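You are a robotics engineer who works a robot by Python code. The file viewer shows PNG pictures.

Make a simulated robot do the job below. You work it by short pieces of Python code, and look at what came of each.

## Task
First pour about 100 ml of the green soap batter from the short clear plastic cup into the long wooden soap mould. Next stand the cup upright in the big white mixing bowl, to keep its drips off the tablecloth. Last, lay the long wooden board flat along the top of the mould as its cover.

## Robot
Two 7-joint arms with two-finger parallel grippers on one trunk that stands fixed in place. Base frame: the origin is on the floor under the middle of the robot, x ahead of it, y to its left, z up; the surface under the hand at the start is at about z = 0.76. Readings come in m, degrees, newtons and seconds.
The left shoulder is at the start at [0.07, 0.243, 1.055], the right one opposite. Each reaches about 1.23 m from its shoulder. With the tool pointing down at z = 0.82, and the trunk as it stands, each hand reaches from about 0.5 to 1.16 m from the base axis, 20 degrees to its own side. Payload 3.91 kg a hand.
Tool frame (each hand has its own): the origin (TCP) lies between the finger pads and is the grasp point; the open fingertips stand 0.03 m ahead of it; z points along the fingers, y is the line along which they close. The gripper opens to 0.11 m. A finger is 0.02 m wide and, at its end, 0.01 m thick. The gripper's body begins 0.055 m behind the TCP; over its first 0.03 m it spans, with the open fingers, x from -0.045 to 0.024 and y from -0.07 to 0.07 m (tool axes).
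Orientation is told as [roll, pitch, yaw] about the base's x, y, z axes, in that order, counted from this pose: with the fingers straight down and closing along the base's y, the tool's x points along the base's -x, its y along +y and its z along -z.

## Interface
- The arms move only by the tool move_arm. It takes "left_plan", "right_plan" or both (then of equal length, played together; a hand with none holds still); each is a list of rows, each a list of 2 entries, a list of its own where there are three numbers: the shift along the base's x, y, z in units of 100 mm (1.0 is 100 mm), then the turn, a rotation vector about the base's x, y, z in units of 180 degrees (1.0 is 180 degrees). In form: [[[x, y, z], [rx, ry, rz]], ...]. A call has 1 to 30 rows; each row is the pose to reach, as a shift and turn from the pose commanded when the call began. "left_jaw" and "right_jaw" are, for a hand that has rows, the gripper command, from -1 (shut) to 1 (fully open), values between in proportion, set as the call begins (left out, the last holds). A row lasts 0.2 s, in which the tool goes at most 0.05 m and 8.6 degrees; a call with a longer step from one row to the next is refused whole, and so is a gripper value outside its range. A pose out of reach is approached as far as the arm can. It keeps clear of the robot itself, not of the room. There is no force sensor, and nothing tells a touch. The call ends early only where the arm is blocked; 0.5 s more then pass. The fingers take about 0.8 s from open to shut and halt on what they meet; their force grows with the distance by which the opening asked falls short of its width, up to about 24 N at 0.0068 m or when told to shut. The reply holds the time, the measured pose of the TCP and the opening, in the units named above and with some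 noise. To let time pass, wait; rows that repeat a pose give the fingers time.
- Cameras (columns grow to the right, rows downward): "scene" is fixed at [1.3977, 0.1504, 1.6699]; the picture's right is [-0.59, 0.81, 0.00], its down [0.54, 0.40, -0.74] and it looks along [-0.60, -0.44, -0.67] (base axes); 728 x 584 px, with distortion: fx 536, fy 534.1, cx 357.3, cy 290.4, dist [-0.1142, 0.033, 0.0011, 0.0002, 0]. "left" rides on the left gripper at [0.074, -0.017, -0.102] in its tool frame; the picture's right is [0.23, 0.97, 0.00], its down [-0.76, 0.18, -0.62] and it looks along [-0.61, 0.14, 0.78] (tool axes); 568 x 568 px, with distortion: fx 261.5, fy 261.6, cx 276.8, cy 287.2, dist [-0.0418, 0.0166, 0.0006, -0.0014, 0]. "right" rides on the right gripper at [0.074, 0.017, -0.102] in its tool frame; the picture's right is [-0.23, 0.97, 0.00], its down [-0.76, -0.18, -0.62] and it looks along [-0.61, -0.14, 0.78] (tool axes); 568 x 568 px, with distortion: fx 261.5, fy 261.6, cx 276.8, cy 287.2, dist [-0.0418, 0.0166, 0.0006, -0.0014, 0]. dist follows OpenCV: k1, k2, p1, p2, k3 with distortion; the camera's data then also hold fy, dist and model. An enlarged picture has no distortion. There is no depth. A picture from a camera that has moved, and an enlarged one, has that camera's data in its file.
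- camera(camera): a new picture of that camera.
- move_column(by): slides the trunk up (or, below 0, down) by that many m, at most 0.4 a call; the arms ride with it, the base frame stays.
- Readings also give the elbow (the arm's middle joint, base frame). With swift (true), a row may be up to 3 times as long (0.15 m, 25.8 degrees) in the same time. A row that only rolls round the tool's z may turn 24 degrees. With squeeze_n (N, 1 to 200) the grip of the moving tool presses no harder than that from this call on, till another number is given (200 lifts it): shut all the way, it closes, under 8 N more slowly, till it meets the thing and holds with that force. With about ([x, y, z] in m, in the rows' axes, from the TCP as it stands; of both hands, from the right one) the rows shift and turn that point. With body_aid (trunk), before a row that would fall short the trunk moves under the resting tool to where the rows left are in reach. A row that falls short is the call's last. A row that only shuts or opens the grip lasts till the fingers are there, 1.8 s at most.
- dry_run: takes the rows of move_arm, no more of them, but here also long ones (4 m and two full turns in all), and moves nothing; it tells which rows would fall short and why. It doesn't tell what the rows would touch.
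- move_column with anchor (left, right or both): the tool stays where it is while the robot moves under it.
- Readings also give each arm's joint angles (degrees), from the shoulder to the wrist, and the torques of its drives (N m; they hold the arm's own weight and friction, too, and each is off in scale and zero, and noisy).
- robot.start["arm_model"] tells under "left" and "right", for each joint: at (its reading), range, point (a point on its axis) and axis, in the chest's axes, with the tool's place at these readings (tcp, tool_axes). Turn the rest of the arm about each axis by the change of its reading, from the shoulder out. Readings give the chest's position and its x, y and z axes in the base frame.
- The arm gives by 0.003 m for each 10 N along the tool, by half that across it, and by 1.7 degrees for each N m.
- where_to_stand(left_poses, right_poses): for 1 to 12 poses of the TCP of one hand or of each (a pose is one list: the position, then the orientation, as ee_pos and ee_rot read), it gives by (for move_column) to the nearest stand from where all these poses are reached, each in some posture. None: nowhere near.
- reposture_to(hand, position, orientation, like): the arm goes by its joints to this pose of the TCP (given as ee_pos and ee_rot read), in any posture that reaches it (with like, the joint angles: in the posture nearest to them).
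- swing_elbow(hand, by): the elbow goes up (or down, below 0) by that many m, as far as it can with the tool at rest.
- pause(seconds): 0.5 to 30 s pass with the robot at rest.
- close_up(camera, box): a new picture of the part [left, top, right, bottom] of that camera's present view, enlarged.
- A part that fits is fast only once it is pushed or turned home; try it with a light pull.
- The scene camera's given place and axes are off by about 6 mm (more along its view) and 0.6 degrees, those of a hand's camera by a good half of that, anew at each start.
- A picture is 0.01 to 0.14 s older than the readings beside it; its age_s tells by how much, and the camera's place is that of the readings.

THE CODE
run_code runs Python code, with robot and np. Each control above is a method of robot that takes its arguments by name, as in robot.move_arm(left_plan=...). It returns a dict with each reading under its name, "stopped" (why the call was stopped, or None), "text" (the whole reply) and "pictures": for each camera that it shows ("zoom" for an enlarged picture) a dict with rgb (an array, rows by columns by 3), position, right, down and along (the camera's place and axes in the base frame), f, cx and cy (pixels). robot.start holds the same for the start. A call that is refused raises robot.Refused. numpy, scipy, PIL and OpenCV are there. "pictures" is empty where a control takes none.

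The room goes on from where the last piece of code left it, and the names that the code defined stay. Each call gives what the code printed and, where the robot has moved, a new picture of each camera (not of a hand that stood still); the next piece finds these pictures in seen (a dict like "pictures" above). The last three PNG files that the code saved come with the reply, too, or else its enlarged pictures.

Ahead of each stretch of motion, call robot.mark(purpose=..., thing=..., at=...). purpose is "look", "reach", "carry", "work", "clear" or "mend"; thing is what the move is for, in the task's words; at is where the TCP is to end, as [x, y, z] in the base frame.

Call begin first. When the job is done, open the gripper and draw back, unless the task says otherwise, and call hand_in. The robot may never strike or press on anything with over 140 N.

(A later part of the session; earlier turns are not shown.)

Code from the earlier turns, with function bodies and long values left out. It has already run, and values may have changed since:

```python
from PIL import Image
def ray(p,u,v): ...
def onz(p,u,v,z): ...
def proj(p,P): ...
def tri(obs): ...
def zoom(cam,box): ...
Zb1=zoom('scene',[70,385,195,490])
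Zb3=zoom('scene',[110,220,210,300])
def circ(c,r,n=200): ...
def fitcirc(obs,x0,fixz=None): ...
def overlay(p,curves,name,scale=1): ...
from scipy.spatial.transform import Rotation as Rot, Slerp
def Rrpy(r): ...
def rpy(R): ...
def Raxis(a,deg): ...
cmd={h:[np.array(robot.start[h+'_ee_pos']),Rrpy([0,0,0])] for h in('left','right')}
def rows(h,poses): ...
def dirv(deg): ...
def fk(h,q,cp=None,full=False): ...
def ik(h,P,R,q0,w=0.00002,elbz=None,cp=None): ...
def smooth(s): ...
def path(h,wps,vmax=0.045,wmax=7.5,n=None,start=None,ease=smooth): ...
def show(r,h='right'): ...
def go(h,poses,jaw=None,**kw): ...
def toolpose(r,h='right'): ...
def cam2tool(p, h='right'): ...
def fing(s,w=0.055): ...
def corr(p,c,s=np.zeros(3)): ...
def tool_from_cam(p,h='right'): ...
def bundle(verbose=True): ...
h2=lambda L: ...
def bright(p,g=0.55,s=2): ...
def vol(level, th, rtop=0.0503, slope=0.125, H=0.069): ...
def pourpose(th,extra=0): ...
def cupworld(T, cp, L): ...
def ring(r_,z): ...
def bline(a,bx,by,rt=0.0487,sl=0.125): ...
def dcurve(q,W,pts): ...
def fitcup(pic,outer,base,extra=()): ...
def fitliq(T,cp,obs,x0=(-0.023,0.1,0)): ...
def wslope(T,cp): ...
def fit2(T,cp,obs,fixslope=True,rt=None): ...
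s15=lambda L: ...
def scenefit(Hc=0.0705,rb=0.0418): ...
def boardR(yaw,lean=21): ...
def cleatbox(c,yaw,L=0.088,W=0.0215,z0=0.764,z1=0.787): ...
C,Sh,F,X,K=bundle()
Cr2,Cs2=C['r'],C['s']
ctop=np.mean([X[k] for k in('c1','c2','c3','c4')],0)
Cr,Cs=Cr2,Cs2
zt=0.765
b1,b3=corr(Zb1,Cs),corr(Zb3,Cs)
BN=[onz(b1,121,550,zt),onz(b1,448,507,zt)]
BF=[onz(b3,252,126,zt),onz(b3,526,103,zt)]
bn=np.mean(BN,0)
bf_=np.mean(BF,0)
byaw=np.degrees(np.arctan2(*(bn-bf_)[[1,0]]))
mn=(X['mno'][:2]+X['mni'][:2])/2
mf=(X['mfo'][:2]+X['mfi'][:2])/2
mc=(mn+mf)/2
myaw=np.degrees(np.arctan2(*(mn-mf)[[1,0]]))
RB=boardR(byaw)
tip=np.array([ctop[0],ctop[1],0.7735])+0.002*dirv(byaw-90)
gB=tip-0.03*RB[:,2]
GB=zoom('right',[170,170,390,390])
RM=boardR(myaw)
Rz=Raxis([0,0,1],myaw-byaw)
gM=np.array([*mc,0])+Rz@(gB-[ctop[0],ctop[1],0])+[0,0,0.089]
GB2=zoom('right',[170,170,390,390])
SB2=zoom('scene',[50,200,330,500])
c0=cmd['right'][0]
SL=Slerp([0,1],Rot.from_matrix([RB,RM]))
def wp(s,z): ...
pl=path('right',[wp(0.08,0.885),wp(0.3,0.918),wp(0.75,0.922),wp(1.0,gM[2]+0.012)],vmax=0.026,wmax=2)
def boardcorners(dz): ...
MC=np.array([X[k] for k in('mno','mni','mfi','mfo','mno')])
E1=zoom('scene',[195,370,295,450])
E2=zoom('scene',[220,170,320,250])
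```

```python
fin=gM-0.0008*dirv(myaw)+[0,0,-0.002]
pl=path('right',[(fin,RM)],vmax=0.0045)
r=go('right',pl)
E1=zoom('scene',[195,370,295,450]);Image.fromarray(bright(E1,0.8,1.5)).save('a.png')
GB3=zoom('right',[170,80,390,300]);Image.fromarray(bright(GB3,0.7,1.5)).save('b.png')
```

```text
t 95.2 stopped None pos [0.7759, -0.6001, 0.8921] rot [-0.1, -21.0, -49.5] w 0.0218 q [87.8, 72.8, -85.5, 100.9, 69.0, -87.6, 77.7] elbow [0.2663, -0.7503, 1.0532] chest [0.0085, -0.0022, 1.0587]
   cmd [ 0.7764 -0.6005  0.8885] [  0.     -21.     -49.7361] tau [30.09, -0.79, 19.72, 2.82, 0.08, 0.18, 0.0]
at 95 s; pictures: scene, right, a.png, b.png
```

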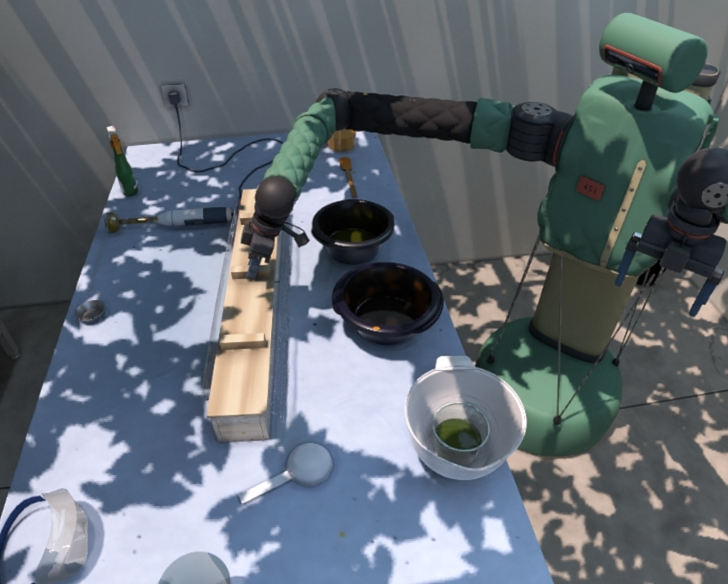

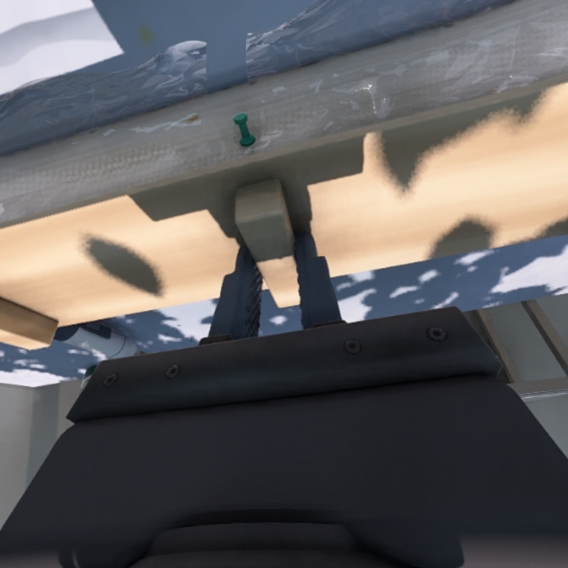

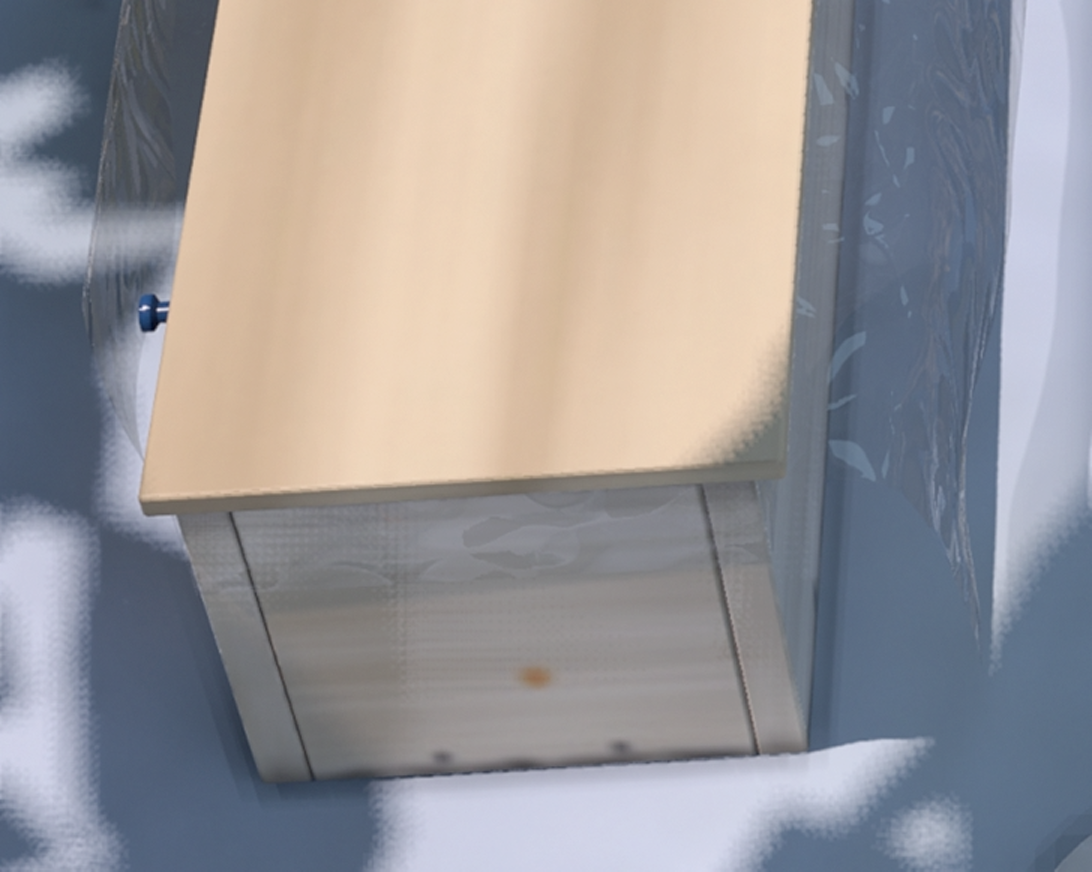

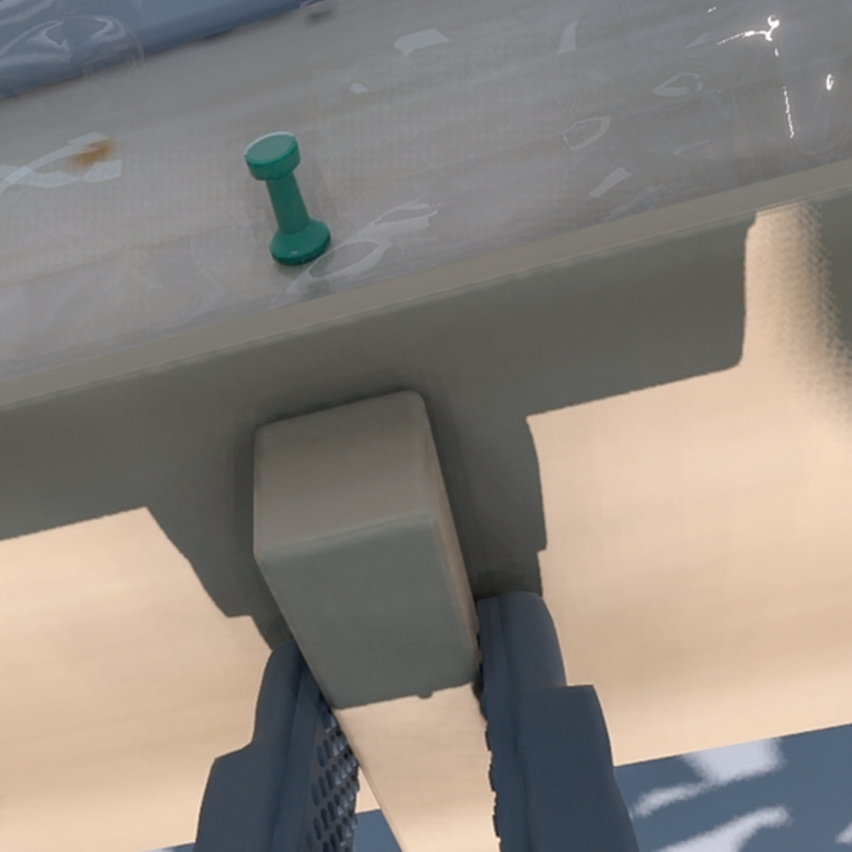

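```python
end=np.array([0.66,-0.47,1.07])
robot.mark(purpose='clear',thing='long wooden board',at=list(map(float,end)))
p=fin+[0,0,0.0025]
r=go('right',[(p,RM),(p,RM)],jaw=1)
pl=path('right',[(p-0.07*RM[:,2],RM),(end,RM)],vmax=0.04)
r=go('right',pl)
F1=zoom('scene',[170,170,340,460]);F2=zoom('scene',[220,170,320,250]);F3=zoom('scene',[200,340,540,560])
overlay(corr(F2,Cs),[MC],'b.png',1.5)
Image.fromarray(bright(F1,0.9,1.5)).save('a.png');Image.fromarray(bright(F3,0.9,1.8)).save('c.png')
```

```text
t 96.3 stopped None pos [0.7761, -0.6004, 0.8925] rot [0.0, -20.8, -49.6] w 0.1099 q [87.8, 72.8, -85.3, 100.8, 69.2, -87.7, 77.6] elbow [0.2663, -0.7503, 1.0532] chest [0.0084, -0.0022, 1.0585]
   cmd [ 0.7764 -0.6005  0.891 ] [  0.     -21.     -49.7361] tau [32.15, 0.35, 19.46, 0.51, -0.39, 0.17, 0.03]
t 98.7 stopped None pos [0.6611, -0.4698, 1.0709] rot [0.0, -20.9, -49.6] w 0.1099 q [103.2, 72.2, -81.0, 117.9, 81.9, -108.3, 91.0] elbow [0.263, -0.7463, 1.1013] chest [0.0074, -0.0016, 1.0489]
   cmd [ 0.66 -0.47  1.07] [  0.     -21.     -49.7361] tau [29.25, -11.26, 16.69, -3.59, -0.31, -0.06, 0.25]
at 99 s; pictures: scene, right, b.png, a.png, c.png
```

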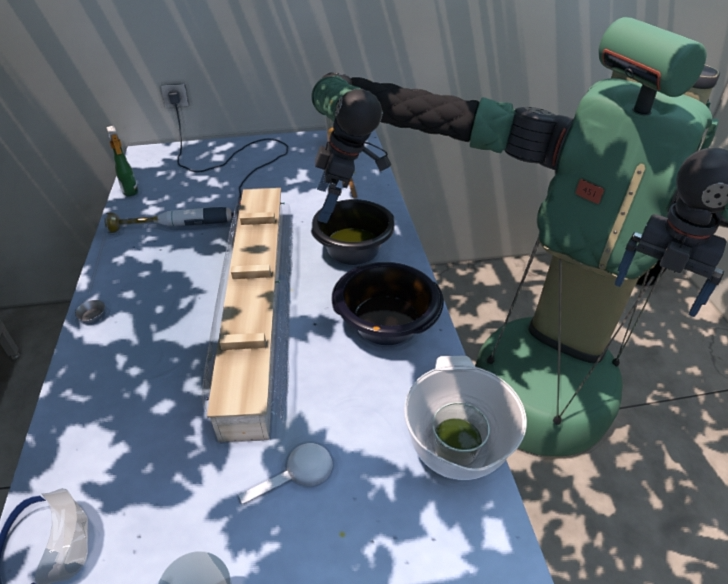

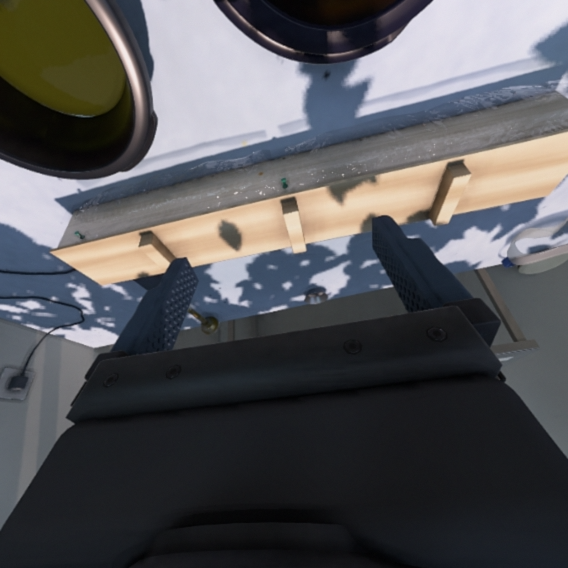

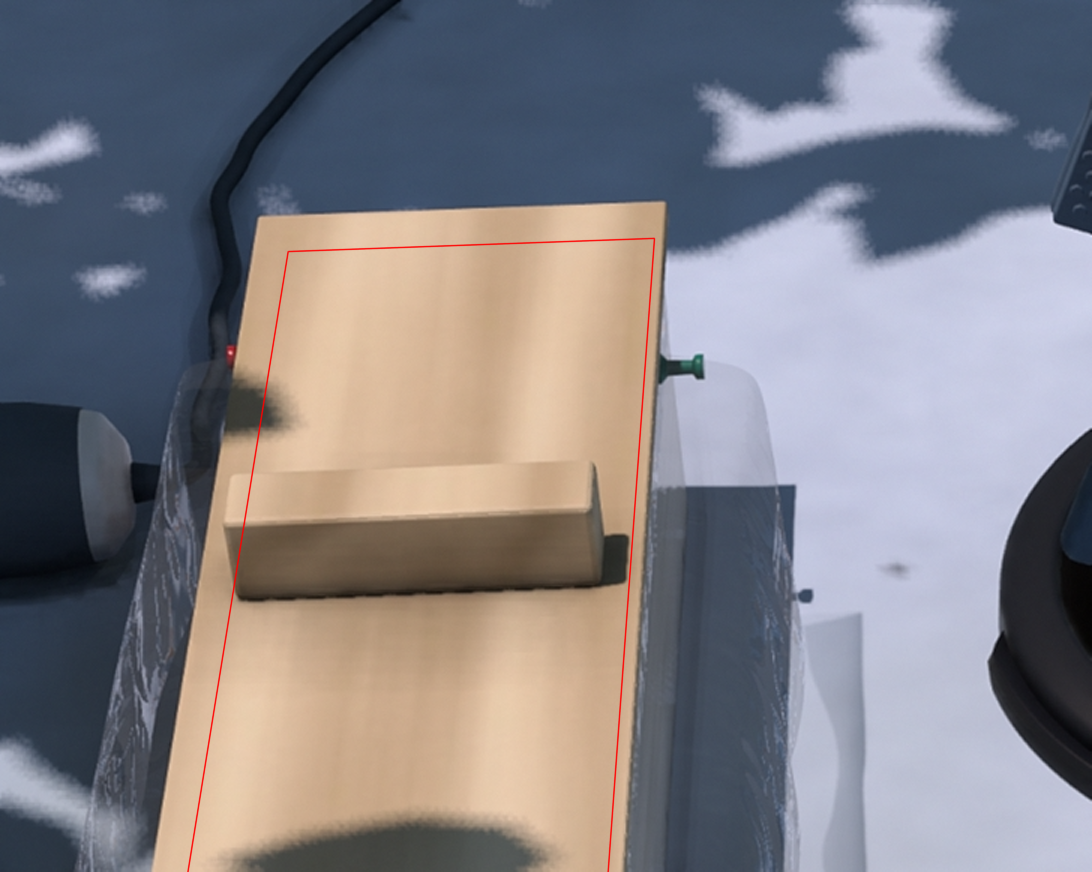

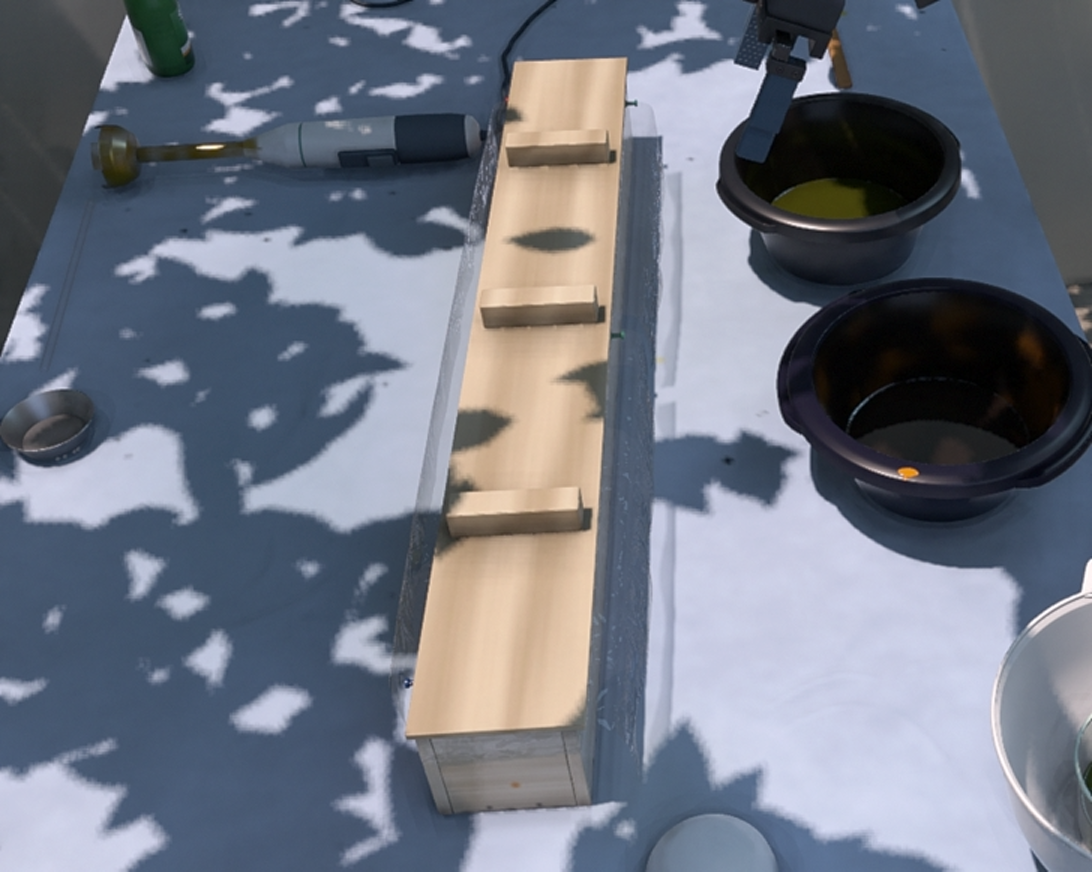

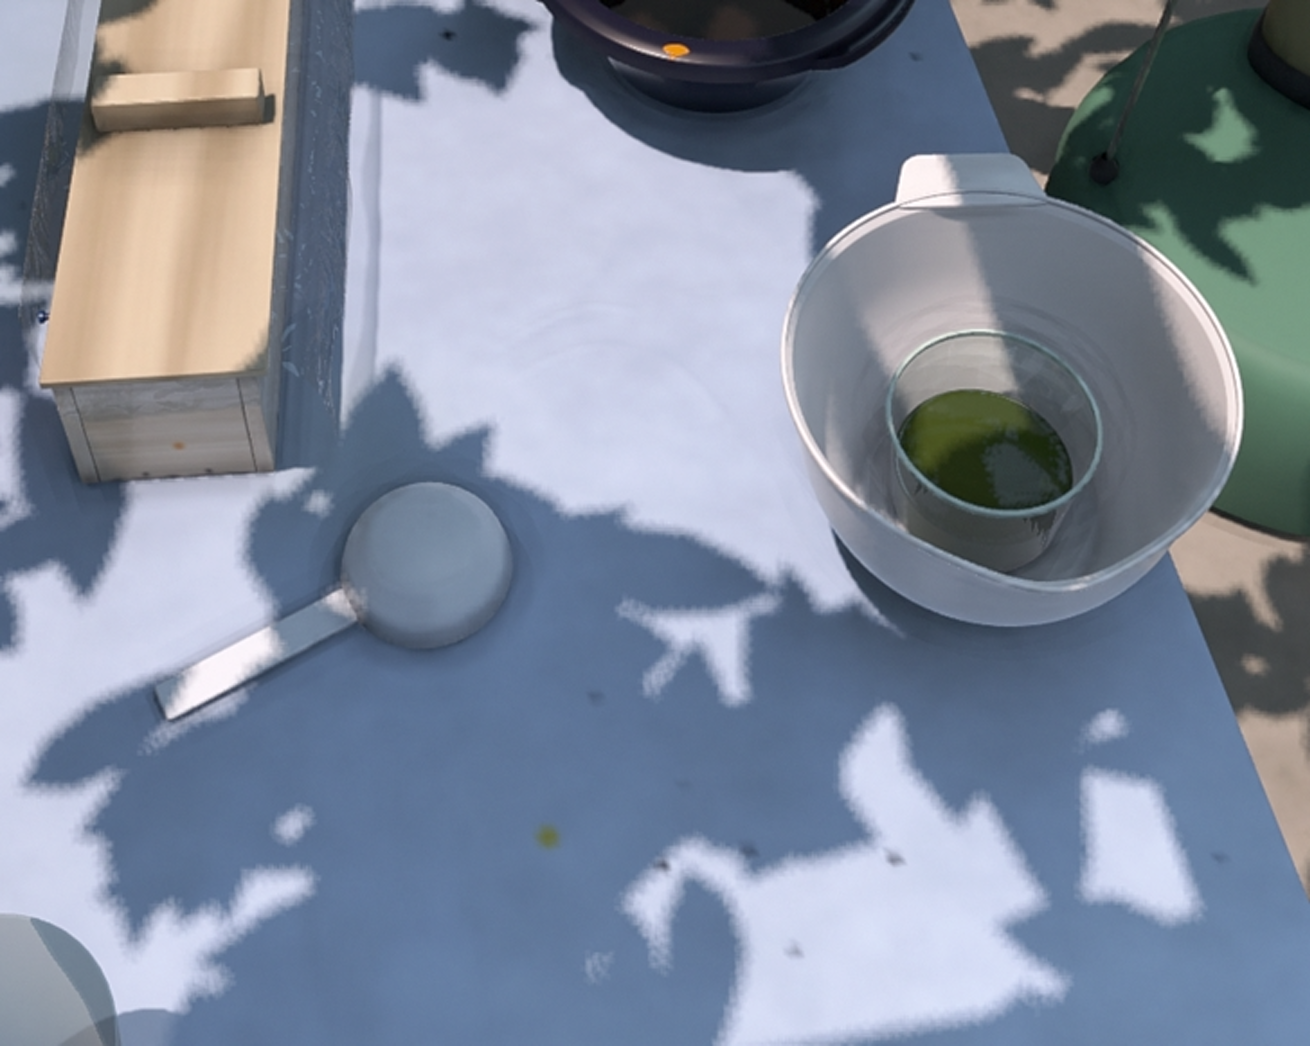

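Request:
hand_in()

```text
Handed in.
```

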